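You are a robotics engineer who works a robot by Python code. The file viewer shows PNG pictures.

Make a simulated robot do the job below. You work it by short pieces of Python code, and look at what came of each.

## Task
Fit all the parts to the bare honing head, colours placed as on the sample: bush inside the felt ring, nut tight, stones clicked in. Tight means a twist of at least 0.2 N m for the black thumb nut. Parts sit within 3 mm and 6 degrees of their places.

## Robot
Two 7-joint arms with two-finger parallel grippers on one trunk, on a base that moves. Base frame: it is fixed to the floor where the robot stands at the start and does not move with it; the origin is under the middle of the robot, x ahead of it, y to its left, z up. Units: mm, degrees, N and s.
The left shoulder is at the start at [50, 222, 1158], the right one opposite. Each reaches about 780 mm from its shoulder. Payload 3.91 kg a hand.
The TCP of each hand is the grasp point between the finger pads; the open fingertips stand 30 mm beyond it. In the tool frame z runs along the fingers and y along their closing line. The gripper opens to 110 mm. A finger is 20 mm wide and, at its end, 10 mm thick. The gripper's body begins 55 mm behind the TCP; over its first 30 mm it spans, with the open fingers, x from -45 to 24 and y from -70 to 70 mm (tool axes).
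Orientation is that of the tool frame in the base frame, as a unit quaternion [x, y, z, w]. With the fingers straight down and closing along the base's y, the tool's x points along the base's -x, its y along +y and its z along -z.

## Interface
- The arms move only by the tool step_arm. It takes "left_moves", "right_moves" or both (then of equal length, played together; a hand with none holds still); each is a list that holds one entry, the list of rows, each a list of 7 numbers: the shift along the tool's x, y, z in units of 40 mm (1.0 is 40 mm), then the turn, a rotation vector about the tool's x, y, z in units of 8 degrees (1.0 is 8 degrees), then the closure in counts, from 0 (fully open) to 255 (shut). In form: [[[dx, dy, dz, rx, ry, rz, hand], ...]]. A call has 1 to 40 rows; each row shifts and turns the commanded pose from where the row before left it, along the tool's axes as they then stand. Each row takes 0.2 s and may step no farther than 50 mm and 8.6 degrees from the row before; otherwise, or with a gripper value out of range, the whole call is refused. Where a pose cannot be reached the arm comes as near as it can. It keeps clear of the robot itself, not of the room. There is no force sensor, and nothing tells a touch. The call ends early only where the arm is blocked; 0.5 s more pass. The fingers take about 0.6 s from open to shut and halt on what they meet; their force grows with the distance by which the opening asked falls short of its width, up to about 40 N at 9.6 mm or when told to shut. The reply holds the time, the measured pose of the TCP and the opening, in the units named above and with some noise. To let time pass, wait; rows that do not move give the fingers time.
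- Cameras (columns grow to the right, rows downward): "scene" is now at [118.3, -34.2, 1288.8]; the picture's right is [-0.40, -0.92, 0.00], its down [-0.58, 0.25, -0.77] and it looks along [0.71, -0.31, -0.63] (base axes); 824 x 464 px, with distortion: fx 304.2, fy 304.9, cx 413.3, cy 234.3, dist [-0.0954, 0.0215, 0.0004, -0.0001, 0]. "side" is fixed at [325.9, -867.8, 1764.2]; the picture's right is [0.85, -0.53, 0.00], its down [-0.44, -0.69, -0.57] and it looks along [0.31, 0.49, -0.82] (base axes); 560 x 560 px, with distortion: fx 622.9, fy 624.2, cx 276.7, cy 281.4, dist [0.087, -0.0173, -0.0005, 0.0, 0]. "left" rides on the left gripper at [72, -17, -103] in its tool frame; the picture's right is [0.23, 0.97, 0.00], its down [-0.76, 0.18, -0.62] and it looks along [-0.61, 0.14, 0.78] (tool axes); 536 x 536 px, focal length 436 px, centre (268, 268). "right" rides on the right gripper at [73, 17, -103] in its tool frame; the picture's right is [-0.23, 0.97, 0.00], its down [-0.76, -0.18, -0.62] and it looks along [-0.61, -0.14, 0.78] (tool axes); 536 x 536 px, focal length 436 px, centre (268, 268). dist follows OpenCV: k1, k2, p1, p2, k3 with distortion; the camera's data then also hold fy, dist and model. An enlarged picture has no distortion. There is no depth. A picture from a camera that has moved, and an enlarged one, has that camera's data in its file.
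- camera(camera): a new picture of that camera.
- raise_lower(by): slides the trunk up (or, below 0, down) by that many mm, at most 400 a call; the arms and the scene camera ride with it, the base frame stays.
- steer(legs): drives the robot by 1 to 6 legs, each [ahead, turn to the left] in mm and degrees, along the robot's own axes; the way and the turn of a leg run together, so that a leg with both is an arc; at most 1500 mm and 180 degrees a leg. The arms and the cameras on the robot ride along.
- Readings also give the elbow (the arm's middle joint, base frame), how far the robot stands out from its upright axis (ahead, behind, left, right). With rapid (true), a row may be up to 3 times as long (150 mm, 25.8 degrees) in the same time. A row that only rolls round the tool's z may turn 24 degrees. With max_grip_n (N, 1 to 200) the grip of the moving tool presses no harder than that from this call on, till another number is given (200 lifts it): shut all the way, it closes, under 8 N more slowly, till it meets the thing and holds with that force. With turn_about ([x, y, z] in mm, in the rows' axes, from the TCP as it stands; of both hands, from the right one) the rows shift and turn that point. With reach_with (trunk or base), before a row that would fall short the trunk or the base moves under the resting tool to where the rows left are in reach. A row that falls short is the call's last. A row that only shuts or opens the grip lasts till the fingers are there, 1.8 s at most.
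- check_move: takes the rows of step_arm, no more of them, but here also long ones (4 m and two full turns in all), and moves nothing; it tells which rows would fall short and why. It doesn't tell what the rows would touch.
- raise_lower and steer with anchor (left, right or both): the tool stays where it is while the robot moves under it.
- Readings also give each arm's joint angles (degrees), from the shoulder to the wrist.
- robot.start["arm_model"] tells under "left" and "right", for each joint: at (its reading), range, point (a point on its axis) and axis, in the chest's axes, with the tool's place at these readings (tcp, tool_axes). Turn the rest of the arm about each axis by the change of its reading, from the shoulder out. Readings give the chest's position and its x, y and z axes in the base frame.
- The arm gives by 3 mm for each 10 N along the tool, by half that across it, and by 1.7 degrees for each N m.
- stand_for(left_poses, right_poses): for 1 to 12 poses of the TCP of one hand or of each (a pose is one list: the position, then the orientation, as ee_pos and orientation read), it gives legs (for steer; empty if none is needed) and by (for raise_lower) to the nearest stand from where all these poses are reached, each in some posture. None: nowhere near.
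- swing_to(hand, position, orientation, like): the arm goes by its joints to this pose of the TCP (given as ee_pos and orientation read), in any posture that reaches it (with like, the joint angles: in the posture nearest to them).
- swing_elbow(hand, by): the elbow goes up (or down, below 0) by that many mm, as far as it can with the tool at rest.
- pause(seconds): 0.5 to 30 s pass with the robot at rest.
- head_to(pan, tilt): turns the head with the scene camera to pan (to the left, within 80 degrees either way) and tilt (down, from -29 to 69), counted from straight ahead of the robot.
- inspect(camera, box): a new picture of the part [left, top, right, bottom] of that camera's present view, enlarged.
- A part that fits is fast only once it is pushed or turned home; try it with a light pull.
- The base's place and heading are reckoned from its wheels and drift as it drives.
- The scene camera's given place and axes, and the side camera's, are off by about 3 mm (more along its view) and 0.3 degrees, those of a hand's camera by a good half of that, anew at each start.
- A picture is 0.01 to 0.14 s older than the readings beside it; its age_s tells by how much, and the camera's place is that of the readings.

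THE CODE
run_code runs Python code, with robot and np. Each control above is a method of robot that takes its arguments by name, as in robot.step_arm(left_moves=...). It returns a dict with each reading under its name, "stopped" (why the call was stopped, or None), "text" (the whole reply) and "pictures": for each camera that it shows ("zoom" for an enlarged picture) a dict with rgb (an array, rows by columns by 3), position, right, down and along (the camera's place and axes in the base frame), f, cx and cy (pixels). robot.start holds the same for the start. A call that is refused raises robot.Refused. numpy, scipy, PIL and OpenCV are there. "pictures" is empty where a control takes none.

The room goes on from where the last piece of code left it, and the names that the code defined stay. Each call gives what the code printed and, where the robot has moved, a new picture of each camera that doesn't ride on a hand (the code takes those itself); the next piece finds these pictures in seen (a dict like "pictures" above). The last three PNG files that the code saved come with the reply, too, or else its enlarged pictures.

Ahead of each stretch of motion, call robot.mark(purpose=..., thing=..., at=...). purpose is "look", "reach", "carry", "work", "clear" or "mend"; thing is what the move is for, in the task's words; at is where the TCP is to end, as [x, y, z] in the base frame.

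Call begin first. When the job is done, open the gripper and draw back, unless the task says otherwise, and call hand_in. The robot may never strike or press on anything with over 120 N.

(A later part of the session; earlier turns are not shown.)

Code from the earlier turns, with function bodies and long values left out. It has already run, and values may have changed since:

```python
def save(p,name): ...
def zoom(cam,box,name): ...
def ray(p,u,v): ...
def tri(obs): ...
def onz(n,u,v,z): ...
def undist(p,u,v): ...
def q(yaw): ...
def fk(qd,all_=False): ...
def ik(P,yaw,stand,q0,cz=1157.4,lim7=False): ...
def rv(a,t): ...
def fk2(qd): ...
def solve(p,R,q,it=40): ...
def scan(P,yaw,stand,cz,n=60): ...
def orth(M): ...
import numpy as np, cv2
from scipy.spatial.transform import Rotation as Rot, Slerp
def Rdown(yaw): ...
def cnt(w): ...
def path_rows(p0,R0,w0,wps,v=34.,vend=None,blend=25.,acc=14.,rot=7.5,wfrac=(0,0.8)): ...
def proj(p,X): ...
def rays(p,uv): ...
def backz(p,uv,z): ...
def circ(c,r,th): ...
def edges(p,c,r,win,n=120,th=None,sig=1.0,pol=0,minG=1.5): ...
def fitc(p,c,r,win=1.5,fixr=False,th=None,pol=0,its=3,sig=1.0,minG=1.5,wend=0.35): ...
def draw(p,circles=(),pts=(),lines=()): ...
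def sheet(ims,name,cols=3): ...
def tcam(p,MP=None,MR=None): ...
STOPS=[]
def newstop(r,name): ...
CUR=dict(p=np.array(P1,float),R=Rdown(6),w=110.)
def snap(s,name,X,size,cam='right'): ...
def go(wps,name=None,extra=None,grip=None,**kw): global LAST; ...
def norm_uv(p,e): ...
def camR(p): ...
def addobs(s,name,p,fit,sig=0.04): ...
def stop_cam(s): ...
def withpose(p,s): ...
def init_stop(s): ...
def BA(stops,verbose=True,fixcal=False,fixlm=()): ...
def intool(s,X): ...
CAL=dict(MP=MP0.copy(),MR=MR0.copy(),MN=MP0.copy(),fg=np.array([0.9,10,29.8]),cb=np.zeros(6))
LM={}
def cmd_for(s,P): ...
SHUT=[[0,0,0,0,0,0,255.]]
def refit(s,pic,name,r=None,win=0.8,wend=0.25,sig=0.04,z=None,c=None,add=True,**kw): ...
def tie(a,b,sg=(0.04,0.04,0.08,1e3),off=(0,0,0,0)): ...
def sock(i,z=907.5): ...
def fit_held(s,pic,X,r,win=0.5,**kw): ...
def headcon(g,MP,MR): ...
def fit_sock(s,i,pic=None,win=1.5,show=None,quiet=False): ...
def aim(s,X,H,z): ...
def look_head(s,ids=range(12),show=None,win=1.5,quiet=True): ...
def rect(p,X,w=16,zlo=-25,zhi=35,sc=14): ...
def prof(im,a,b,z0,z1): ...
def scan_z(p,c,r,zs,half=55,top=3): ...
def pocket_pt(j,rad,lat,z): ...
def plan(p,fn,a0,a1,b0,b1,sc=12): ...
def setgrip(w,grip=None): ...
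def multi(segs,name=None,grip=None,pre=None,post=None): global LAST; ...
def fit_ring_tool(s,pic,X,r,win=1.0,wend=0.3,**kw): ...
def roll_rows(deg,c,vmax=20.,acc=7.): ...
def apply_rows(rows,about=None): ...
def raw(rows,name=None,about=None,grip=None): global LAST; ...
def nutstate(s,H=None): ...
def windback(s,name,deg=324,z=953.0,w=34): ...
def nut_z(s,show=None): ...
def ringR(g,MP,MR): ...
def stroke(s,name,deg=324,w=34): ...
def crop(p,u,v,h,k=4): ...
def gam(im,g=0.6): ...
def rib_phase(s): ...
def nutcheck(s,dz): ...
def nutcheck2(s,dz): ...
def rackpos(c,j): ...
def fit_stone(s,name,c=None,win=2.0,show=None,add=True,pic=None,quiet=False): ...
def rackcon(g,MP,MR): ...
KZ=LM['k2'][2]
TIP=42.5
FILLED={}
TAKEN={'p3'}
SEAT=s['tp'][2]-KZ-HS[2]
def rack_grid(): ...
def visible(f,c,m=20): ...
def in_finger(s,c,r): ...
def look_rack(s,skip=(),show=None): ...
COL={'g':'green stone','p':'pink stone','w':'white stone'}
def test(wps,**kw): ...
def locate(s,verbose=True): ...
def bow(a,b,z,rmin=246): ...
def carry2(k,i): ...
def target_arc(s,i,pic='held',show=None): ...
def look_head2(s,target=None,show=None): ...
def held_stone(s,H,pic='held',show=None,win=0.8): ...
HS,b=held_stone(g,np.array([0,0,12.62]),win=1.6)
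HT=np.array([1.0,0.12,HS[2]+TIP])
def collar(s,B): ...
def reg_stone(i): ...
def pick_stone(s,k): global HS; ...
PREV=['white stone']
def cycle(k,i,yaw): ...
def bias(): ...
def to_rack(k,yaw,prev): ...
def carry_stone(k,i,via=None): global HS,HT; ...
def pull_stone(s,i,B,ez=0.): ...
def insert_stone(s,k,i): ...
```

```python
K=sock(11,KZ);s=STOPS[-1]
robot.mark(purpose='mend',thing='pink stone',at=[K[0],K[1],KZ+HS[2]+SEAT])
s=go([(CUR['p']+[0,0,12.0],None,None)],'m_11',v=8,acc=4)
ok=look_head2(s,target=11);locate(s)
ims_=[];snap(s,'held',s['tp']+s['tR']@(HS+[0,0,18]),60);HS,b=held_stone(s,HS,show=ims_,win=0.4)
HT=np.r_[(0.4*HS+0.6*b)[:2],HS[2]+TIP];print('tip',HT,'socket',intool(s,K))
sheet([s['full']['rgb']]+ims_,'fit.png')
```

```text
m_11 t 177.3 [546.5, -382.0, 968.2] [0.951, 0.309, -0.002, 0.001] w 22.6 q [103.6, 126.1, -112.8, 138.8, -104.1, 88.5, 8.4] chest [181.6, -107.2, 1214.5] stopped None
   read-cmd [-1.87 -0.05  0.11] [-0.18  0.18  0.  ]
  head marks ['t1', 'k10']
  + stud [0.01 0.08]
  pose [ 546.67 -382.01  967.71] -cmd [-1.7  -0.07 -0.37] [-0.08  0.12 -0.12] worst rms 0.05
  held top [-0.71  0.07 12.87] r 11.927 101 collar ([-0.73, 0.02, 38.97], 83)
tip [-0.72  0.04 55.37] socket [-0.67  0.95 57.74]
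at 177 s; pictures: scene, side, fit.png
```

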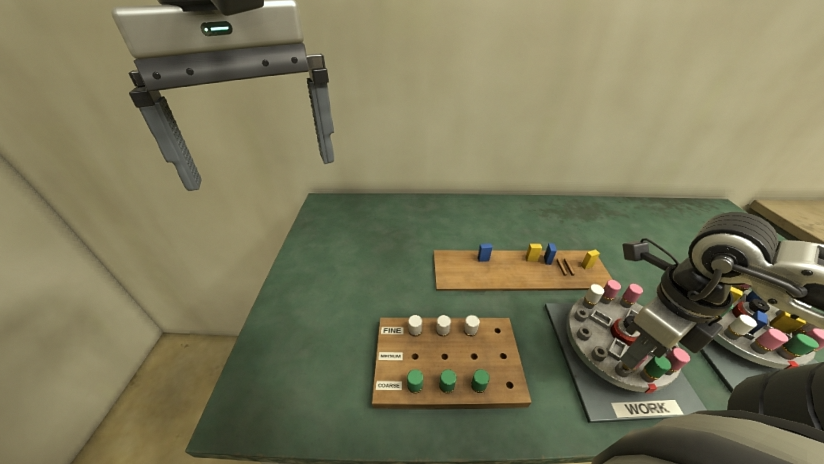

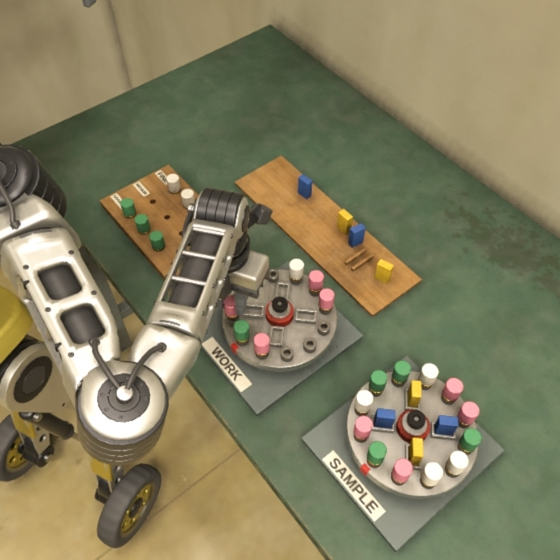

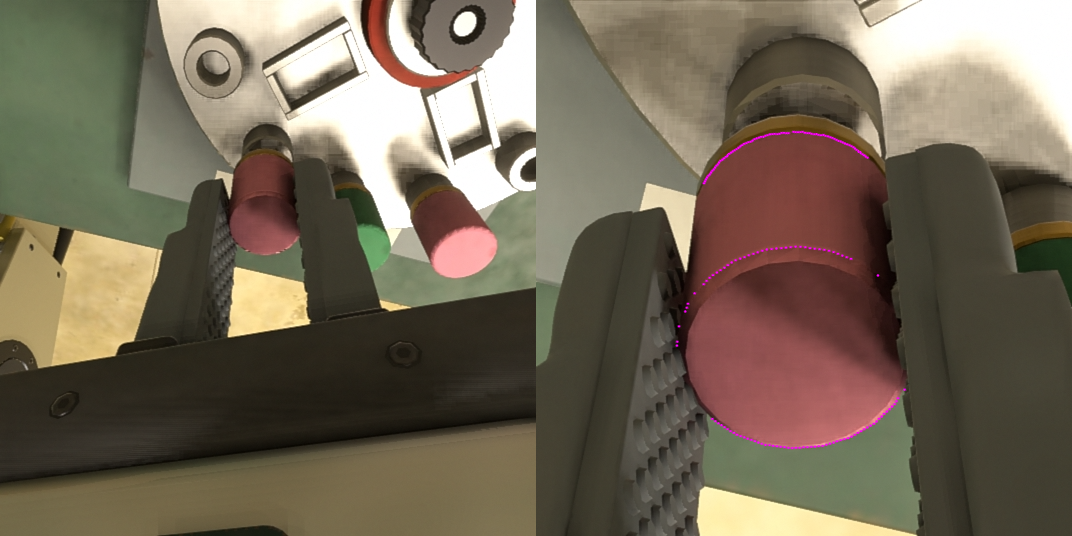

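```python
def pull_stone(s,i,B,ez=0.):
    z1=s['tp'][2]
    s=go([([CUR['p'][0],CUR['p'][1],z1+1.45-ez],None,None)],'u_%d'%i,v=4,acc=3,vend=0.8);s['contact']=True
    look_head2(s,target=i);locate(s);p=snap(s,'held',s['tp']+s['tR']@(HS+[0,0,18]),60);B2,n=collar(s,B)
    print('  rise',round(s['tp'][2]-z1,2),'slip',B2-B,n)
    sheet([s['full']['rgb'],p['rgb']],'fit.png')
    assert s['tp'][2]-z1<0.25 and np.linalg.norm(B2-B)<0.2,'came up'
    reg_stone(i);return s
def insert_stone(s,k,i,purpose='work'):
    K=sock(i,KZ);zs=KZ+HS[2]+SEAT;B,n=collar(s,np.r_[HT[:2],HS[2]+26.1])
    robot.mark(purpose=purpose,thing=COL[k[0]],at=[K[0],K[1],zs])
    t=aim(s,K,HT,zs+5.5);dz=t[2]-(zs+5.5);print('  correction',t-CUR['p'])
    assert np.linalg.norm((t-CUR['p'])[:2])<2.6,'large correction'
    gap=intool(s,K)[2]-HT[2];assert gap>0.8,'gap'
    r=multi([([([t[0],t[1],CUR['p'][2]-(gap-1.5)*0.8],None,None)],dict(acc=3)),([(t,None,None)],dict(v=5,acc=3))])
    lag=r['right_ee_pos'][2]-(zs+5.5);ez=0.4*(-dz+(r['right_ee_pos'][2]-t[2]));print('  entered, lag',round(lag,1),'z offset',round(ez,1))
    assert lag<3.0,'not entered'
    s=go([([t[0],t[1],zs-6.0-ez],None,None)],'p_%d'%i,v=6,acc=3);s['contact']=True
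    look_head2(s,target=i);locate(s);p=snap(s,'held',s['tp']+s['tR']@(HS+[0,0,18]),60);B1,n=collar(s,B)
    sheet([s['full']['rgb'],p['rgb']],'fit.png')
    z1=s['tp'][2];print('  seat error',round(z1-zs,2),'press N',round((z1-CUR['p'][2]-ez)/0.3,1),'slip',B1-B,n)
    assert abs(z1-zs)<0.7 and np.linalg.norm(B1-B)<0.25,'not seated'
    return pull_stone(s,i,B1,min(ez,0.2))
s=insert_stone(s,'p0',11,'mend')
```

```text
correction [ 0.57 -0.71 -8.29]
  entered, lag -0.3 z offset -0.4
p_11 t 179.7 [547.8, -383.1, 953.7] [0.951, 0.309, -0.001, 0.0] w 22.6 q [102.5, 125.4, -115.7, 137.4, -106.2, 85.2, 8.3] chest [180.1, -106.1, 1216.6] stopped None
   read-cmd [-1.14 -0.44  5.35] [-0.04  0.11  0.  ]
  head marks ['t1', 'k10']
  + stud [0.   0.05]
  pose [ 547.16 -382.81  953.9 ] -cmd [-1.78 -0.16  5.55] [-0.02  0.16 -0.08] worst rms 0.05
  seat error -0.02 press N 19.9 slip [0.03 0.03 0.  ] 74
u_11 t 180.9 [547.8, -383.1, 953.7] [0.951, 0.309, -0.001, -0.001] w 22.6 q [102.3, 125.6, -115.3, 137.7, -106.0, 85.2, 8.3] chest [182.0, -105.3, 1216.6] stopped None
   read-cmd [-1.14 -0.44 -2.08] [0.07 0.14 0.  ]
  head marks ['t1', 'k10']
  + stud [0.02 0.03]
  pose [ 547.2  -382.86  953.92] -cmd [-1.74 -0.21 -1.85] [ 0.05  0.21 -0.08] worst rms 0.04
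  rise 0.02 slip [-0.01 -0.    0.  ] 72
at 181 s; pictures: scene, side, fit.png
```

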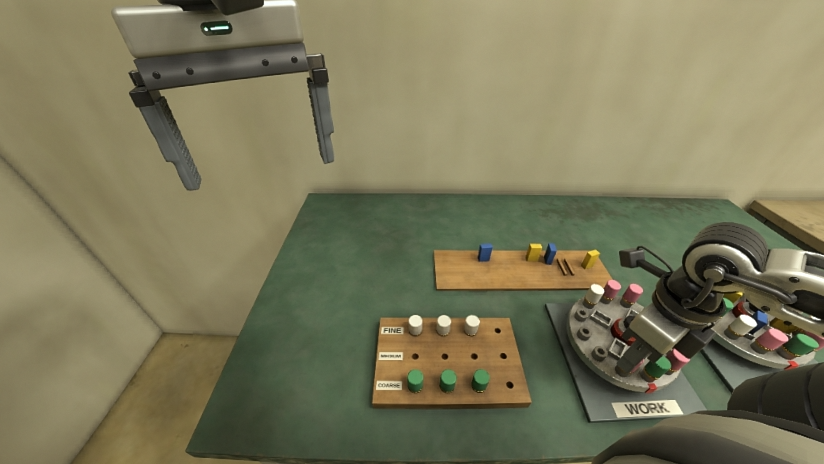

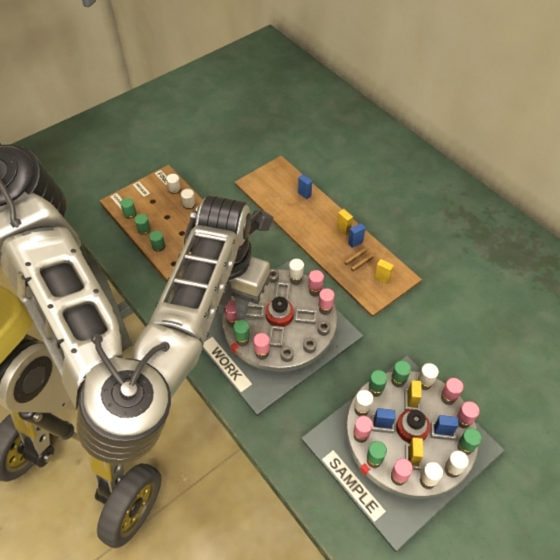

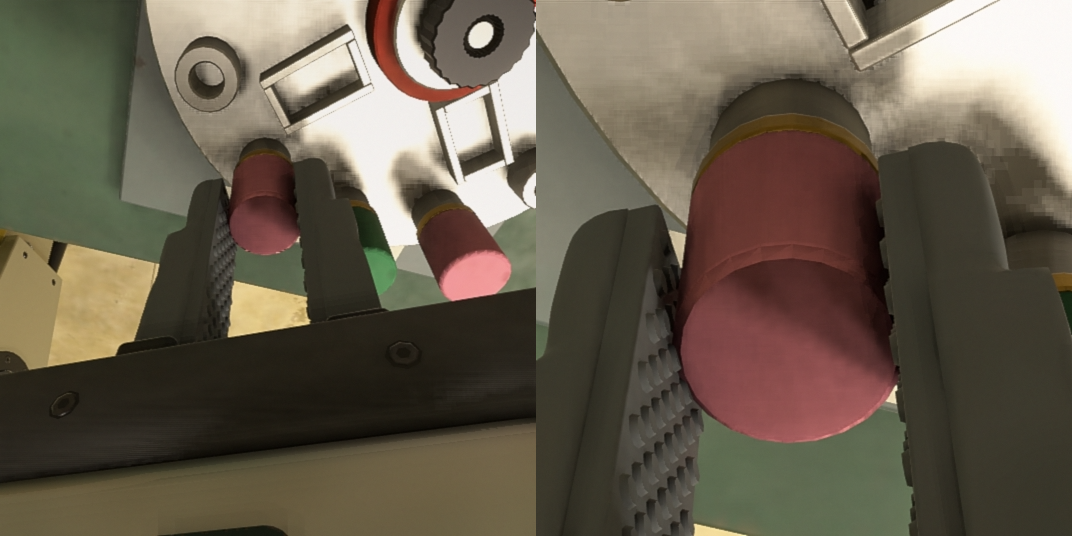

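```python
s=cycle('g2',4,186)
```

```text
r_g2 t 184.4 [518.7, -156.7, 939.1] [0.999, 0.052, 0.001, 0.0] w 34.4 q [95.9, 62.6, -120.0, 141.1, -108.2, 72.6, 104.8] chest [182.9, -106.5, 1214.0] stopped None
   read-cmd [-0.59  0.58  1.6 ] [ 0.01 -0.11 -0.04]
  rack marks ['g1', 'g2']
  pose [ 518.85 -157.8   938.3 ] -cmd [-0.45 -0.51  0.8 ] [ 0.04 -0.05 -0.26] worst rms 0.04
  stone in tool [-0.65  0.3  37.67]
g_g2 t 186.1 [517.1, -156.1, 913.0] [0.999, 0.05, 0.001, 0.0] w 22.6 q [91.3, 61.2, -121.6, 139.0, -113.6, 70.1, 106.1] chest [182.9, -106.4, 1214.1] stopped None
   read-cmd [-1.61  1.52  0.5 ] [ 0.01 -0.11 -0.27]
  rack marks ['g1']
  pose [ 517.37 -158.25  912.15] -cmd [-1.35 -0.63 -0.35] [ 0.04 -0.05 -0.35] worst rms 0.03
  held top [ 0.61 -0.13 12.2 ] r 12.001 89 collar ([0.65, -0.05, 38.3], 89)
h_4 t 189.8 [660.7, -474.6, 967.1] [0.999, 0.05, 0.001, 0.0] w 22.6 q [107.9, 115.0, -111.7, 105.6, -98.7, 86.8, 16.5] chest [181.6, -105.3, 1217.7] stopped None
   read-cmd [-0.54  0.08 -1.38] [ 0.01 -0.11 -0.27]
  head marks ['t5', 't6', 'k10']
  + stud [0.07 0.01]
  pose [ 660.2  -475.03  967.35] -cmd [-1.03 -0.35 -1.13] [ 0.    0.01 -0.32] worst rms 0.07
  held top [ 0.63 -0.1  12.2 ] r 11.992 104 collar ([0.71, -0.03, 38.3], 87)
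  tip [ 0.68 -0.06 54.7 ] socket [ 0.71  0.34 57.37]
  good True
  correction [ 0.07 -0.39 -8.59]
  entered, lag 2.0 z offset -0.1
p_4 t 192.5 [660.6, -475.1, 952.2] [0.999, 0.05, 0.001, -0.001] w 22.6 q [106.9, 114.6, -113.4, 104.9, -98.7, 84.2, 16.4] chest [181.1, -105.8, 1211.3] stopped None
   read-cmd [-0.71 -0.03  4.86] [ 0.12 -0.11 -0.27]
  head marks ['t5']
  pose [ 659.57 -475.19  952.07] -cmd [-1.74 -0.12  4.72] [ 0.12 -0.1  -0.3 ] worst rms 0.07
  seat error -1.19 press N 16.0 slip [ 0.01 -0.01  0.  ] 85
Traceback (most recent call last):
  File "code88", line 1, in <module>
    s=cycle('g2',4,186)
  File "code83", line 18, in cycle
    return insert_stone(s,k,i)
  File "code87", line 23, in insert_stone
    assert abs(z1-zs)<0.7 and np.linalg.norm(B1-B)<0.25,'not seated'
           ^^^^^^^^^^^^^^^^^^^^^^^^^^^^^^^^^^^^^^^^^^^^
AssertionError: not seated
at 193 s; pictures: scene, side, fit.png
```

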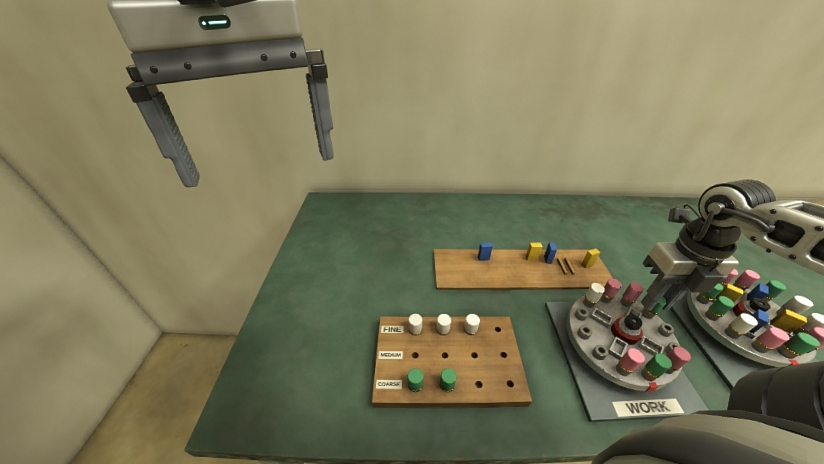

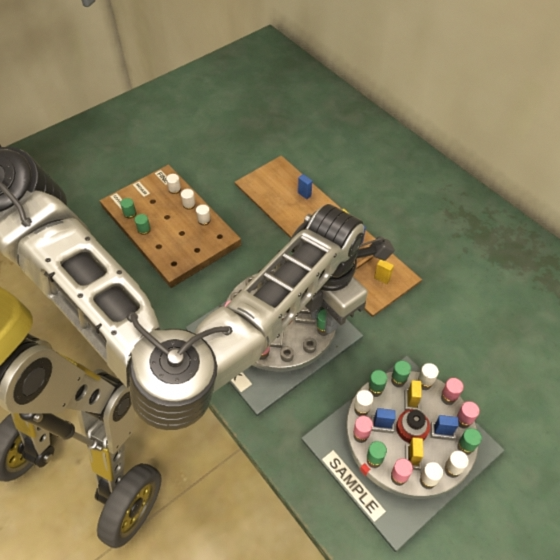

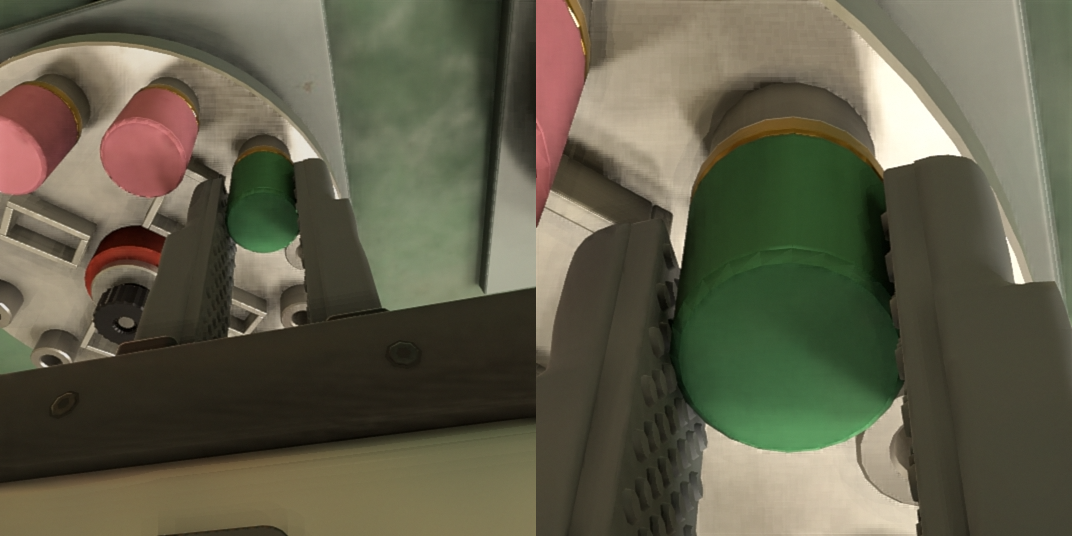

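```python
s=STOPS[-1]
s=pull_stone(s,4,np.array([0.72,-0.04,38.3]),-0.1)
def pick_stone(s,k):
    global HS
    t=cmd_for(s,[*LM[k][:2],913.3])
    s=go([(t+[0,0,13],None,32),(t,None,30)],'g_'+k,extra=SHUT,grip=200,blend=4,v=14,acc=6);CUR['w']=0;s['contact']=True
    ok=look_rack(s,skip=[k]);locate(s);TAKEN.add(k)
    HS=np.array([0,0,s['tp'][2]-LM[k][2]]);snap(s,'held',s['tp']+s['tR']@(HS+[0,0,14]),52)
    HS,b=held_stone(s,HS,win=1.6)
    if len(ok)<2:
        q=tcam(s['pics']['held'],CAL['MP'],CAL['MR']);th=np.r_[np.radians(np.linspace(-75,55,60)),np.radians(np.linspace(125,240,60))]
        a=fitc(q,HS,11.93,win=0.25,wend=0.25,th=th,its=2);X=CAL['MP']+(HS-CAL['MP'])*11.925/a['r']
        print('  depth by size',X);HS=0.4*HS+0.6*X;HS,b=held_stone(s,HS,win=0.4)
    assert 21.8<s['r']['right_width']<23.3,'width'
    return s
```

```text
u_4 t 193.7 [660.6, -475.1, 952.2] [0.999, 0.05, 0.001, -0.001] w 22.6 q [106.7, 114.7, -113.0, 105.2, -98.7, 84.3, 16.5] chest [182.3, -106.9, 1211.5] stopped None
   read-cmd [-0.71 -0.03 -1.42] [ 0.12 -0.11 -0.27]
  head marks ['t5']
  pose [ 659.65 -475.27  952.18] -cmd [-1.66 -0.2  -1.43] [ 0.11 -0.07 -0.31] worst rms 0.07
  rise 0.12 slip [ 0.01 -0.    0.  ] 86
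at 194 s; pictures: scene, side, fit.png
```

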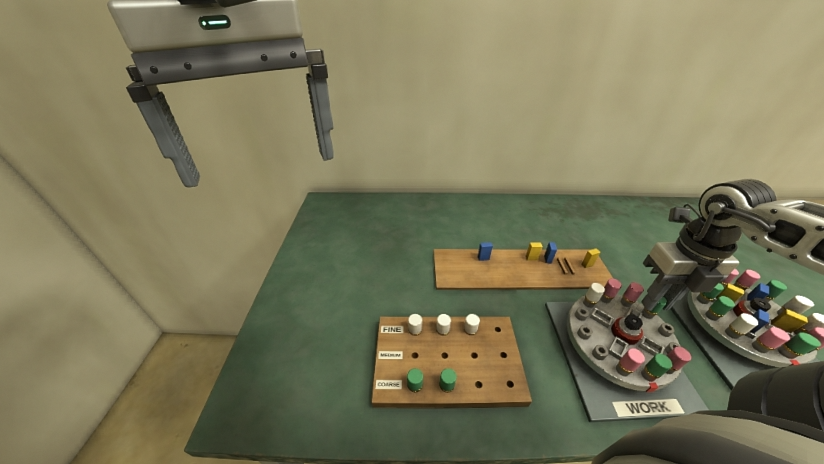

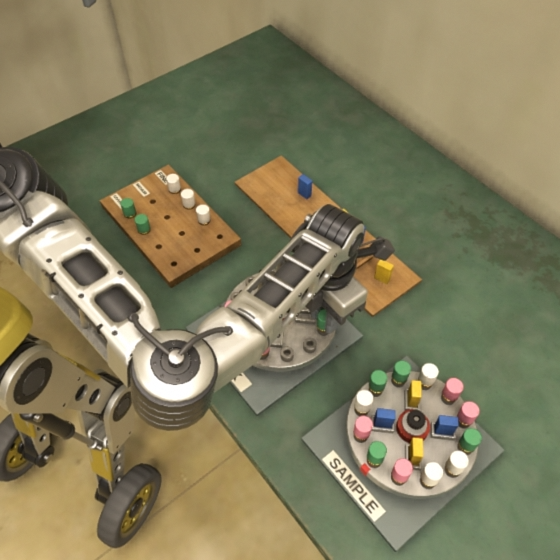

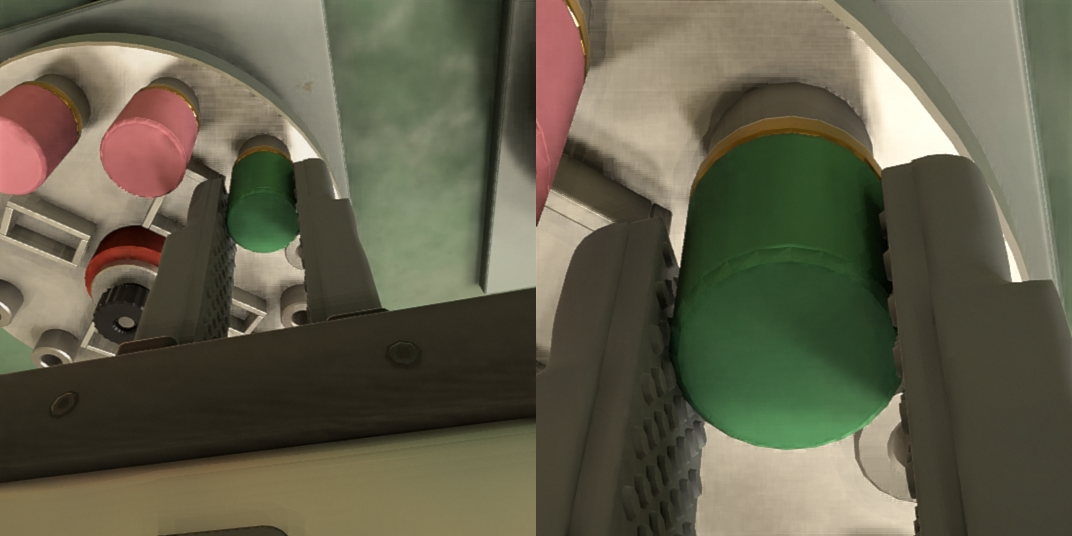

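```python
s=cycle('g1',8,186)
```

```text
r_g1 t 198.0 [513.7, -107.9, 935.7] [0.999, 0.051, 0.0, -0.001] w 34.4 q [94.8, 49.8, -117.2, 135.7, -105.2, 71.4, 111.8] chest [182.9, -107.0, 1214.6] stopped None
   read-cmd [-0.11  0.07 -1.8 ] [ 0.11  0.01 -0.16]
  rack marks ['g0', 'g1', 'hp1', 'hp0']
  pose [ 513.27 -108.58  936.25] -cmd [-0.54 -0.61 -1.25] [ 0.1   0.01 -0.17] worst rms 0.11
  stone in tool [-0.36 -0.13 35.62]
g_g1 t 199.5 [514.3, -106.3, 913.8] [0.999, 0.051, 0.0, -0.001] w 22.5 q [91.3, 48.8, -118.6, 133.7, -109.3, 69.7, 112.4] chest [182.9, -107.0, 1214.6] stopped None
   read-cmd [ 0.87  1.51 -0.75] [ 0.11  0.01 -0.16]
  rack marks ['g0', 'hp1', 'hp0']
  pose [ 513.58 -108.35  913.59] -cmd [ 0.16 -0.54 -0.95] [ 0.14  0.04 -0.24] worst rms 0.11
  held top [-0.58  0.08 12.96] r 11.923 104 collar ([-0.64, 0.06, 39.06], 90)
h_8 t 203.0 [648.6, -344.3, 966.9] [0.999, 0.051, 0.0, -0.001] w 22.5 q [106.1, 102.0, -115.6, 120.6, -97.8, 83.2, 44.0] chest [183.0, -107.1, 1214.8] stopped None
   read-cmd [ 0.53 -0.57 -2.34] [ 0.11  0.01 -0.16]
  head marks ['t6', 't7']
  + stud [ 0.02 -0.02]
  pose [ 647.66 -344.11  967.47] -cmd [-0.42 -0.38 -1.77] [ 0.07  0.11 -0.24] worst rms 0.06
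  held top [-0.51  0.04 12.96] r 11.911 94 collar ([-0.57, 0.05, 39.06], 81)
  tip [-0.55  0.05 55.46] socket [-0.81  0.32 57.5 ]
  good True
  correction [-0.24 -0.29 -7.95]
  entered, lag 0.9 z offset -1.1
p_8 t 205.5 [648.4, -344.6, 953.2] [0.999, 0.051, 0.001, 0.0] w 22.5 q [104.4, 101.3, -117.2, 119.9, -99.0, 80.1, 44.2] chest [180.3, -106.6, 1214.9] stopped None
   read-cmd [ 0.57 -0.58  4.12] [ 0.01 -0.11 -0.16]
  head marks ['t6', 't7', 'k9']
  + stud [0.06 0.04]
  pose [ 647.23 -344.32  954.05] -cmd [-0.6  -0.29  4.97] [ 0.03 -0.04 -0.23] worst rms 0.06
  seat error 0.03 press N 20.1 slip [-0.01  0.02  0.  ] 83
u_8 t 206.6 [648.5, -344.6, 953.2] [0.999, 0.051, 0.0, 0.0] w 22.5 q [104.2, 101.5, -116.8, 120.2, -99.0, 80.3, 44.3] chest [183.0, -106.7, 1214.5] stopped None
   read-cmd [ 0.67 -0.58 -3.37] [-0.   -0.   -0.16]
  head marks ['t6', 't7', 'k9']
  + stud [0.06 0.04]
  pose [ 647.3  -344.34  954.05] -cmd [-0.54 -0.32 -2.52] [ 0.05  0.03 -0.23] worst rms 0.06
  rise -0.0 slip [ 0.   -0.01  0.  ] 83
at 207 s; pictures: scene, side, fit.png
```

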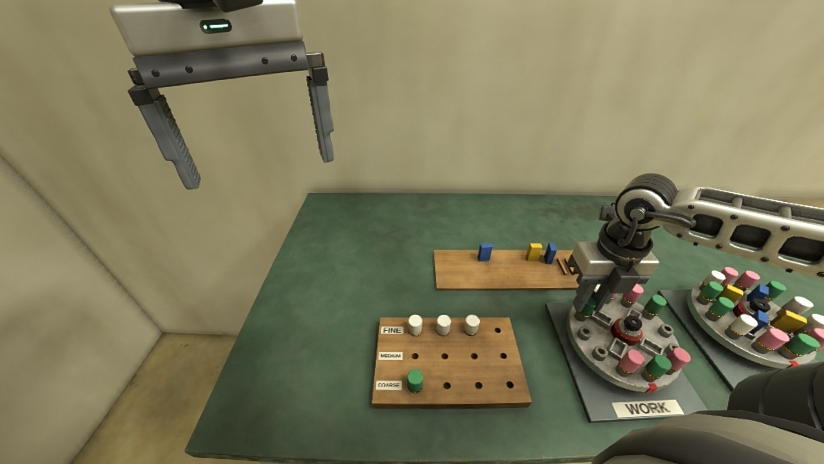

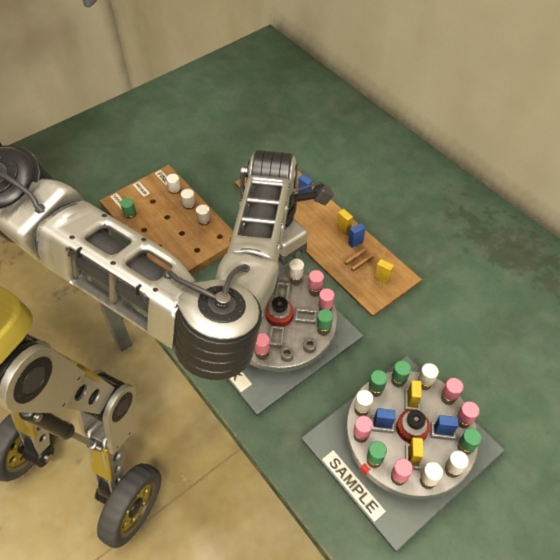

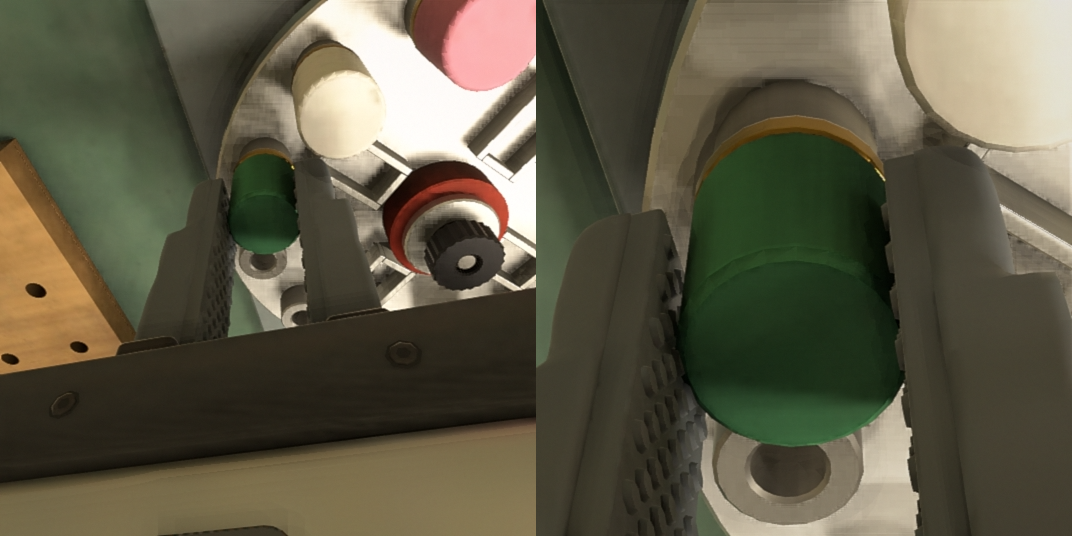

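```python
SPRING={}
def release(i,prev):
    s0=STOPS[-1]
    robot.mark(purpose='clear',thing=prev,at=(CUR['p']+[0,0,30]).round(1).tolist())
    r=setgrip(27.5);s=newstop(r,'o_%d'%i);s['contact']=True
    look_head2(s);locate(s)
    SPRING[i]=s['tp'][2]-s0['tp'][2];print('  SPRING',i,round(SPRING[i],2));return s
def to_rack(k,yaw,prev):
    P=LM[k][:3];robot.mark(purpose='reach',thing=COL[k[0]],at=[P[0],P[1],913.3]);P=P-bias()
    d=CUR['p'][:2]-P[:2];d=d/np.linalg.norm(d)
    via=bow(CUR['p'],P,996)
    last=np.r_[P[:2]+8*d,976]
    if via:
        sl=Slerp([0,1],Rot.concatenate([CUR['R'],Rdown(yaw)]));u=np.linalg.norm(via[0][0][:2]-CUR['p'][:2])/np.linalg.norm(P[:2]-CUR['p'][:2]);via=[(via[0][0],sl([min(u,1)])[0],32)]
    s=go([(CUR['p']+[0,0,48],None,27.5)]+via+[(last,Rdown(yaw),36),([P[0],P[1],938],None,34)],'r_'+k,blend=21,v=42,vend=7,acc=12)
    look_rack(s);locate(s);print('  stone in tool',intool(s,LM[k]));return s
def pull_stone(s,i,B,ez=0.):
    z1=s['tp'][2]
    s=go([([CUR['p'][0],CUR['p'][1],z1+1.7-ez],None,None)],'u_%d'%i,v=4,acc=3,vend=0.8);s['contact']=True
    look_head2(s,target=i);locate(s);p=snap(s,'held',s['tp']+s['tR']@(HS+[0,0,18]),60);B2,n=collar(s,B)
    print('  rise',round(s['tp'][2]-z1,2),'slip',B2-B,n)
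    sheet([s['full']['rgb'],p['rgb']],'fit.png')
    assert s['tp'][2]-z1<0.25 and np.linalg.norm(B2-B)<0.2,'came up'
    reg_stone(i);return s
s=release(8,'green stone')
assert SPRING[8]>0.5
s=cycle('w2',2,186)
if 2 in FILLED: s=release(2,'white stone')
```

```text
o_8 t 207.2 [648.4, -344.4, 956.4] [0.999, 0.051, 0.001, -0.001] w 27.7 q [104.4, 101.6, -116.5, 120.2, -98.8, 80.6, 44.2] chest [182.6, -106.7, 1214.7] stopped None
   read-cmd [ 0.57 -0.38 -0.17] [ 0.12 -0.11 -0.16]
  head marks ['t6', 't7', 't8', 'k9']
  + stud [0.05 0.01]
  pose [ 647.47 -344.38  956.41] -cmd [-0.36 -0.36 -0.15] [ 0.08 -0.03 -0.23] worst rms 0.07
  SPRING 8 2.36
r_w2 t 209.9 [619.2, -146.6, 937.4] [0.999, 0.053, 0.0, 0.003] w 35.0 q [98.8, 61.6, -118.5, 121.3, -97.5, 70.4, 84.0] chest [181.0, -107.1, 1214.7] stopped None
   read-cmd [ 0.91  0.25 -0.6 ] [-0.34 -0.02  0.07]
  rack marks ['w1', 'w2', 'hp0']
  pose [ 618.24 -146.65  937.32] -cmd [-0.05  0.2  -0.68] [-0.28 -0.01 -0.03] worst rms 0.11
  stone in tool [-0.61  0.46 36.69]
g_w2 t 211.5 [617.5, -149.1, 913.7] [0.999, 0.052, 0.0, 0.0] w 22.5 q [95.3, 61.0, -119.5, 119.9, -100.7, 67.2, 84.4] chest [181.0, -107.0, 1214.7] stopped None
   read-cmd [-0.24 -1.54 -0.28] [-0.   -0.   -0.04]
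  rack marks ['w1', 'hp0']
  pose [ 618.01 -148.37  913.28] -cmd [ 0.27 -0.81 -0.7 ] [ 0.04  0.05 -0.01] worst rms 0.11
  held top [-0.21  0.02 12.65] r 11.957 90 collar ([-0.15, -0.03, 38.75], 90)
h_2 t 215.3 [585.4, -482.8, 969.6] [0.999, 0.052, 0.0, 0.0] w 22.5 q [105.2, 130.0, -107.6, 119.3, -101.3, 89.7, 14.7] chest [181.8, -105.7, 1215.9] stopped None
   read-cmd [-0.46  0.22  0.68] [-0.   -0.   -0.04]
  head marks ['k3', 't11']
  + stud [ 0.08 -0.1 ]
  pose [ 585.37 -483.03  968.17] -cmd [-0.49 -0.02 -0.75] [-0.05 -0.03 -0.04] worst rms 0.19
  held top [-0.17  0.   12.65] r 11.96 75 collar ([-0.11, -0.01, 38.75], 87)
  tip [-0.14 -0.   55.15] socket [-0.06  0.39 58.2 ]
  good False
not inserted: look first
at 215 s; pictures: scene, side, fit.png
```

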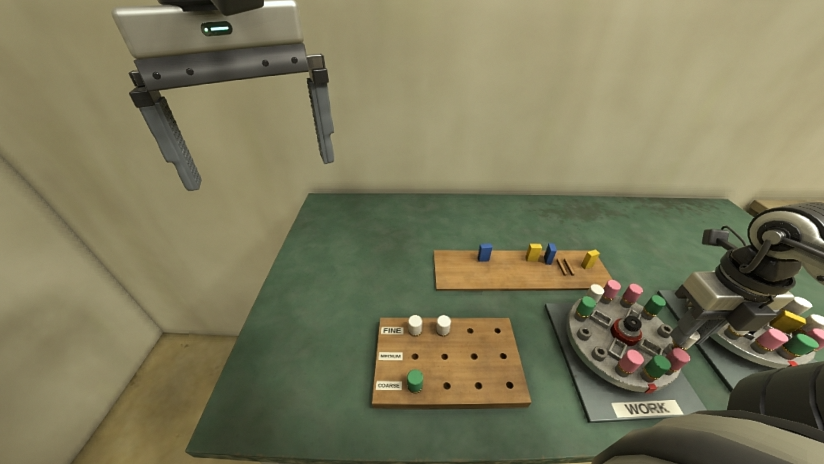

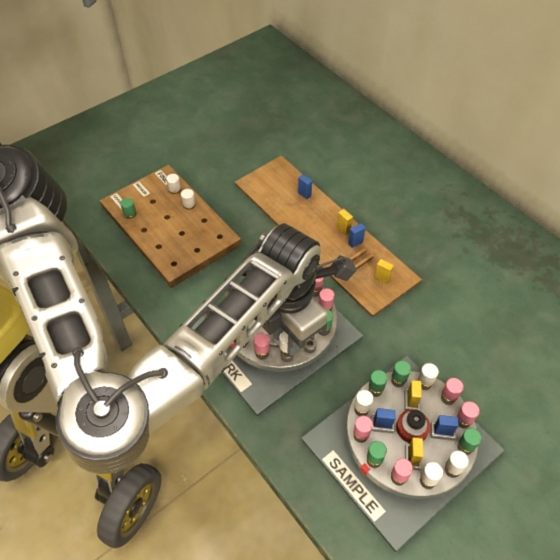

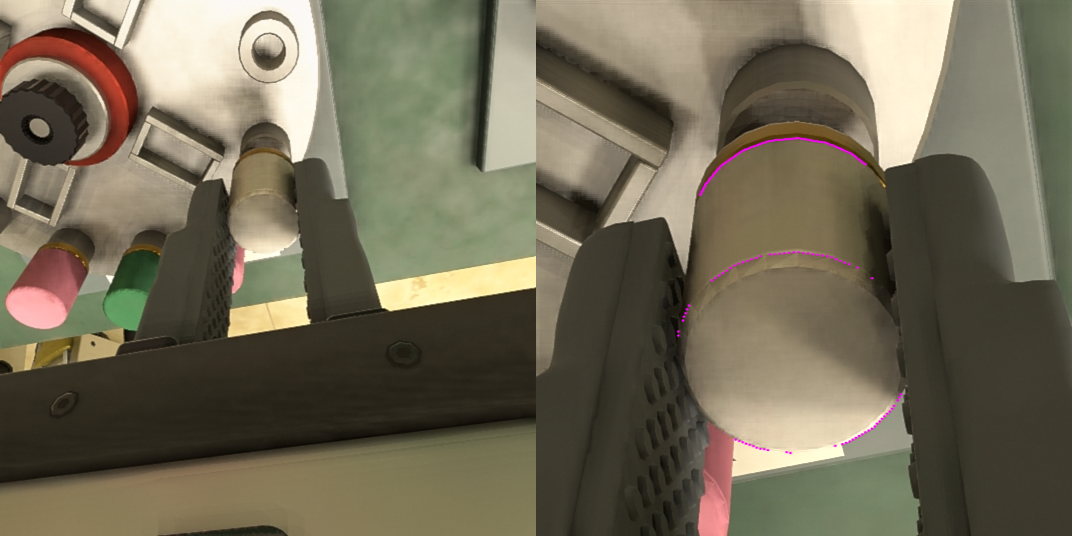

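```python
s=STOPS[-1];s['obs'].pop('t11');locate(s);print(intool(s,sock(2,KZ)),HT)
_vis=visible
def visible(f,c,m=20):
    d=np.array(c[:3])-f['position']
    if abs(c[2]-941.06)<0.5 and np.hypot(d[0],d[1])>-0.97*d[2]: return False
    return _vis(f,c,m)
assert s['res']<0.1
s=insert_stone(s,'w2',2)
s=release(2,'white stone')
```

```text
pose [ 585.44 -483.08  968.23] -cmd [-0.42 -0.06 -0.7 ] [-0.01  0.03 -0.02] worst rms 0.04
[-0.06  0.37 58.25] [-0.14 -0.   55.15]
  correction [ 0.11 -0.37 -9.02]
  entered, lag 0.1 z offset -0.5
p_2 t 217.7 [585.6, -483.2, 953.4] [0.999, 0.052, 0.001, 0.0] w 22.5 q [104.8, 129.8, -110.6, 118.5, -102.7, 86.4, 14.7] chest [181.6, -105.5, 1216.4] stopped None
   read-cmd [-0.37  0.18  5.18] [ 0.01 -0.11 -0.04]
  head marks ['k3']
  + stud [-0.01 -0.05]
  pose [ 585.25 -483.41  953.39] -cmd [-0.73 -0.02  5.17] [-0.04 -0.11 -0.  ] worst rms 0.04
  seat error -0.32 press N 18.9 slip [-0.02  0.01  0.  ] 87
u_2 t 218.8 [585.6, -483.3, 953.4] [0.999, 0.052, 0.0, -0.001] w 22.5 q [106.0, 130.2, -111.0, 118.7, -103.2, 87.4, 14.6] chest [182.2, -107.2, 1216.7] stopped None
   read-cmd [-0.37  0.08 -2.21] [ 0.11  0.01 -0.04]
  head marks ['k3']
  + stud [-0.02 -0.03]
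  pose [ 585.33 -483.46  953.38] -cmd [-0.64 -0.08 -2.23] [ 0.03  0.01 -0.01] worst rms 0.04
  rise -0.01 slip [-0.01 -0.01  0.  ] 86
o_2 t 219.4 [586.2, -483.3, 954.9] [0.999, 0.052, 0.0, -0.001] w 27.6 q [106.0, 130.2, -110.9, 118.7, -103.2, 87.5, 14.5] chest [182.0, -107.2, 1216.9] stopped None
   read-cmd [ 0.23  0.08 -0.71] [ 0.11  0.01 -0.04]
  head marks ['t2', 'k3']
  + stud [-0.03 -0.01]
  pose [ 585.28 -483.55  954.56] -cmd [-0.7  -0.17 -1.04] [ 0.04 -0.05 -0.02] worst rms 0.05
  SPRING 2 1.18
at 219 s; pictures: scene, side, fit.png
```

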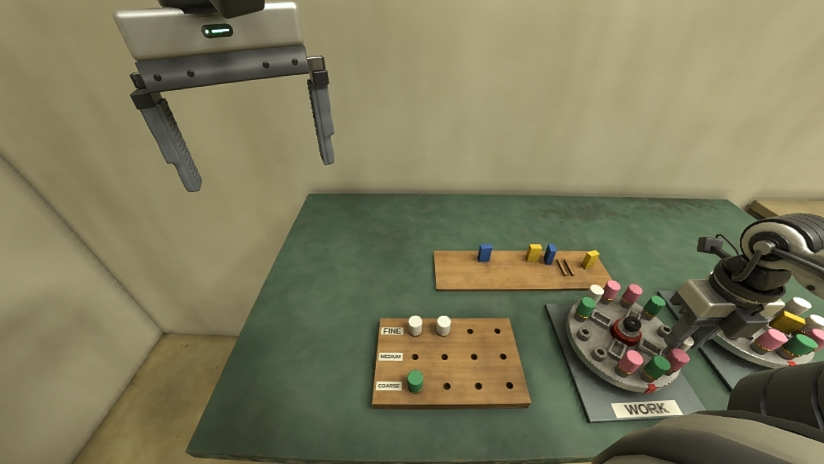

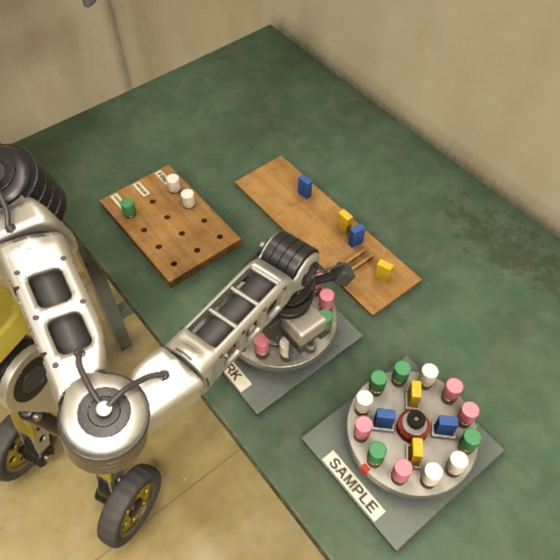

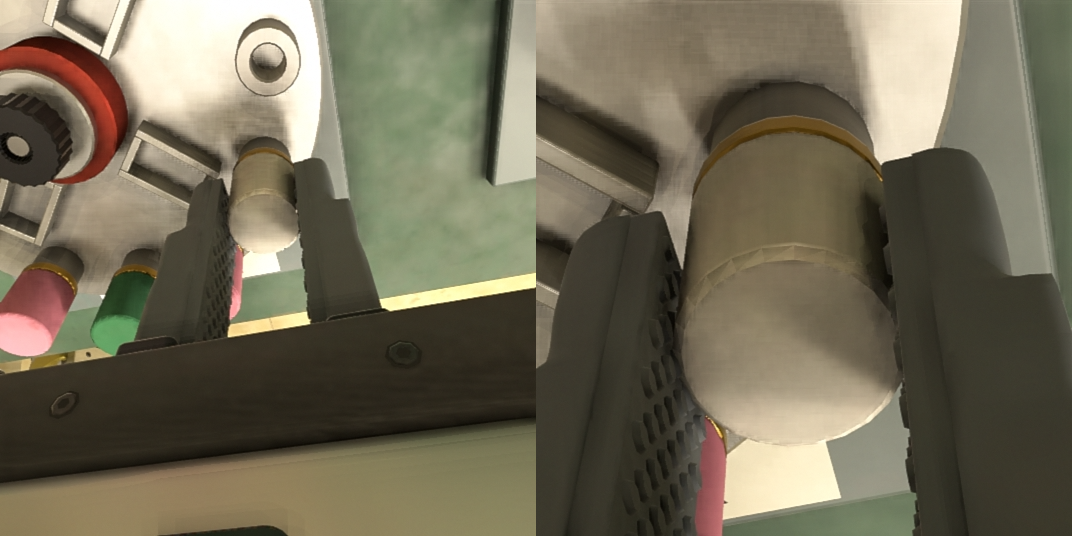

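```python
s=cycle('w1',10,186)
if 10 in FILLED: s=release(10,'white stone')
```

```text
r_w1 t 223.2 [612.3, -96.4, 938.4] [0.999, 0.053, -0.002, -0.001] w 34.8 q [96.8, 51.6, -116.0, 117.0, -95.6, 69.6, 89.4] chest [181.4, -106.8, 1213.1] stopped None
   read-cmd [-0.18  0.9   0.4 ] [0.1  0.23 0.07]
  rack marks ['w0', 'w1']
  pose [612.45 -97.05 937.75] -cmd [-0.03  0.25 -0.25] [0.06 0.21 0.03] worst rms 0.05
  stone in tool [-0.07  0.65 37.12]
g_w1 t 224.8 [612.6, -97.5, 913.5] [0.999, 0.053, -0.002, -0.001] w 22.4 q [93.6, 50.8, -117.0, 115.5, -98.5, 67.2, 89.8] chest [181.4, -106.8, 1213.1] stopped None
   read-cmd [ 0.26  0.42 -0.05] [0.1  0.23 0.07]
  rack marks ['w0', 'hp2']
  pose [612.57 -98.4  913.93] -cmd [ 0.23 -0.48  0.38] [ 0.04  0.26 -0.06] worst rms 0.12
  held top [-0.03  0.07 13.3 ] r 11.906 88 collar ([-0.02, 0.06, 39.4], 87)
h_10 t 228.2 [570.7, -352.1, 968.7] [0.999, 0.053, -0.002, -0.001] w 22.4 q [108.5, 116.9, -117.3, 136.4, -103.2, 88.8, 45.6] chest [182.2, -105.9, 1216.1] stopped None
   read-cmd [-0.61  0.22 -0.88] [0.1  0.23 0.07]
  head marks ['t0', 'k9']
  + stud [0.06 0.04]
  pose [ 570.57 -352.78  969.35] -cmd [-0.74 -0.46 -0.23] [ 0.06  0.24 -0.08] worst rms 0.04
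  held top [-0.02  0.01 13.3 ] r 11.904 104 collar ([0.01, 0.06, 39.4], 89)
  tip [-0.01  0.04 55.8 ] socket [ 0.9  -0.01 59.37]
  good True
  correction [ 0.88  0.15 -9.49]
  entered, lag -1.4 z offset -0.7
p_10 t 230.6 [572.2, -352.2, 954.5] [0.999, 0.053, -0.002, -0.001] w 22.4 q [107.0, 116.1, -120.0, 135.2, -105.4, 85.2, 45.7] chest [181.2, -105.6, 1216.1] stopped None
   read-cmd [ 0.01 -0.03  5.41] [0.1  0.23 0.07]
  head marks ['k9']
  + stud [0.2  0.02]
  pose [ 571.27 -352.58  954.4 ] -cmd [-0.92 -0.41  5.31] [ 0.05  0.2  -0.05] worst rms 0.04
  seat error 0.04 press N 20.1 slip [-0.01  0.02  0.  ] 86
u_10 t 231.7 [572.2, -352.2, 954.6] [0.999, 0.053, -0.003, 0.0] w 22.4 q [106.8, 116.1, -119.6, 135.5, -105.2, 85.3, 45.9] chest [182.2, -107.2, 1217.7] stopped None
   read-cmd [ 0.01 -0.03 -2.23] [-0.02  0.34  0.07]
  head marks ['k9']
  + stud [0.2 0. ]
  pose [ 571.36 -352.56  954.41] -cmd [-0.84 -0.39 -2.42] [ 0.02  0.31 -0.05] worst rms 0.04
  rise 0.01 slip [ 0.   -0.01  0.  ] 85
o_10 t 232.4 [572.6, -353.6, 958.0] [0.999, 0.053, -0.002, -0.001] w 27.6 q [106.9, 116.1, -119.1, 135.4, -104.9, 85.7, 45.8] chest [181.8, -107.2, 1218.0] stopped None
   read-cmd [ 0.41 -1.43  1.17] [0.1  0.23 0.07]
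  head marks ['k9', 't10']
  + stud [0.12 0.  ]
  pose [ 572.21 -352.7   957.04] -cmd [ 0.02 -0.53  0.21] [ 0.11  0.24 -0.1 ] worst rms 0.05
  SPRING 10 2.63
at 232 s; pictures: scene, side, fit.png
```

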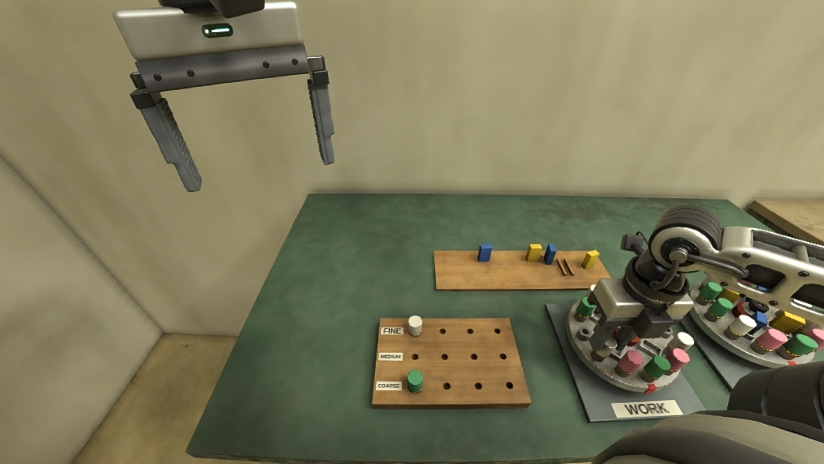

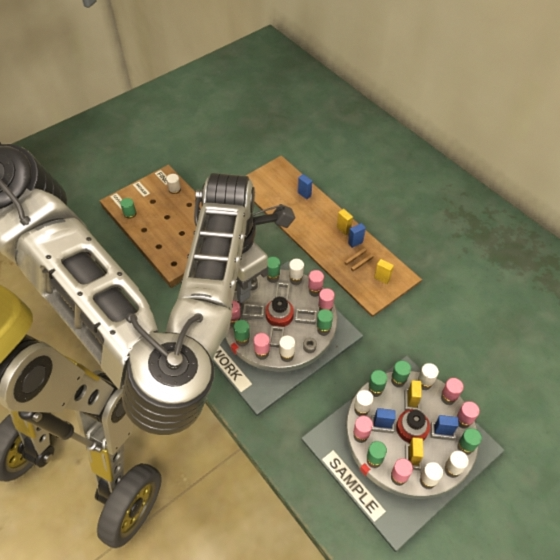

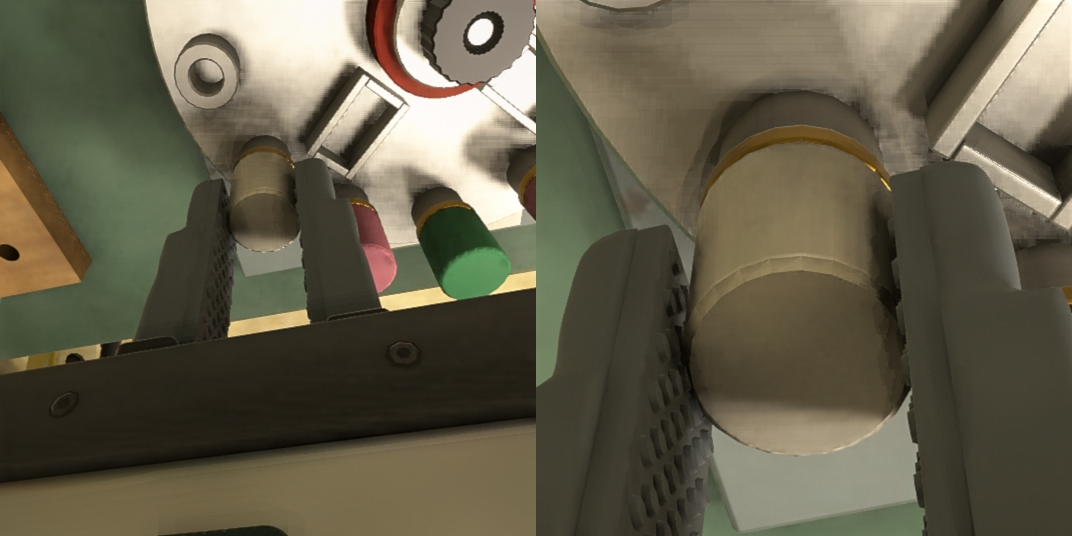

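```python
s=cycle('g0',9,186)
if 9 in FILLED: s=release(9,'green stone')
```

```text
r_g0 t 235.5 [507.8, -59.7, 937.4] [0.999, 0.052, 0.0, 0.002] w 34.8 q [95.4, 38.0, -115.6, 128.9, -100.9, 70.2, 115.9] chest [182.4, -107.0, 1215.3] stopped None
   read-cmd [ 0.16 -1.22 -0.6 ] [-0.23 -0.01 -0.04]
  rack marks ['g0', 'hp0']
  pose [507.11 -59.66 937.97] -cmd [-0.53 -1.17 -0.03] [-0.18  0.07 -0.11] worst rms 0.12
  stone in tool [ 0.55 -1.01 37.33]
g_g0 t 237.2 [507.9, -56.8, 912.1] [0.999, 0.052, 0.0, 0.002] w 22.7 q [91.7, 36.8, -117.4, 126.6, -105.1, 68.3, 116.3] chest [182.3, -107.0, 1215.3] stopped None
   read-cmd [-0.14  0.74 -1.23] [-0.23 -0.01 -0.04]
  rack marks []
  pose [507.42 -57.29 912.18] -cmd [-0.62  0.25 -1.15] [-0.16  0.06 -0.09] worst rms 9.00
  held top [-0.25  0.02 11.55] r 11.946 102 collar ([-0.18, -0.01, 37.65], 90)
  depth by size [-0.12  0.05 11.34]
  held top [-0.17  0.04 11.42] r 11.933 101 collar ([-0.13, 0.0, 37.52], 90)
h_9 t 241.0 [607.1, -338.4, 967.1] [0.999, 0.052, 0.0, 0.002] w 22.7 q [109.3, 107.9, -119.2, 129.4, -101.4, 85.7, 47.5] chest [181.2, -106.9, 1217.6] stopped None
   read-cmd [-1.32 -0.34 -0.6 ] [-0.23 -0.01 -0.04]
  head marks ['t8']
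  + stud [ 0.05 -0.11]
  pose [ 607.64 -339.94  966.84] -cmd [-0.78 -1.88 -0.86] [-0.19  0.03 -0.13] worst rms 0.05
  held top [-0.12  0.07 11.42] r 11.926 102 collar ([-0.09, 0.02, 37.52], 83)
  tip [-0.1   0.04 53.92] socket [ 0.47 -1.69 56.85]
  good True
  correction [ 0.39  1.77 -8.86]
  entered, lag 0.2 z offset -0.6
p_9 t 243.7 [608.6, -338.7, 952.5] [0.999, 0.052, -0.002, 0.003] w 22.7 q [107.4, 106.3, -121.3, 128.3, -102.9, 82.1, 48.3] chest [178.5, -107.0, 1217.7] stopped None
   read-cmd [-0.21 -2.41  5.42] [-0.36  0.21 -0.04]
  head marks ['t8']
  + stud [ 0.06 -0.1 ]
  pose [ 607.87 -338.19  952.26] -cmd [-0.94 -1.9   5.17] [-0.34  0.2  -0.13] worst rms 0.04
  seat error -0.22 press N 19.3 slip [ 0.01 -0.01  0.  ] 89
u_9 t 245.1 [608.6, -338.8, 952.5] [0.999, 0.052, -0.002, 0.003] w 22.7 q [107.6, 106.8, -120.4, 129.0, -102.5, 83.1, 48.4] chest [182.0, -106.3, 1213.5] stopped None
   read-cmd [-0.21 -2.51 -2.06] [-0.36  0.21 -0.04]
  head marks ['t8']
  + stud [ 0.05 -0.13]
  pose [ 607.88 -338.21  952.26] -cmd [-0.93 -1.92 -2.3 ] [-0.33  0.19 -0.13] worst rms 0.04
  rise 0.01 slip [ 0.   -0.02  0.  ] 87
o_9 t 245.6 [609.0, -336.3, 954.8] [0.999, 0.052, 0.0, 0.001] w 27.3 q [107.7, 106.8, -120.2, 129.0, -102.2, 83.1, 48.3] chest [181.8, -106.0, 1213.8] stopped None
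   read-cmd [ 0.19 -0.01  0.24] [-0.11 -0.01 -0.04]
  head marks ['t8', 't9']
  + stud [ 0.04 -0.02]
  pose [ 607.96 -336.58  953.83] -cmd [-0.85 -0.29 -0.73] [-0.02  0.16 -0.11] worst rms 0.04
  SPRING 9 1.57
at 246 s; pictures: scene, side, fit.png
```

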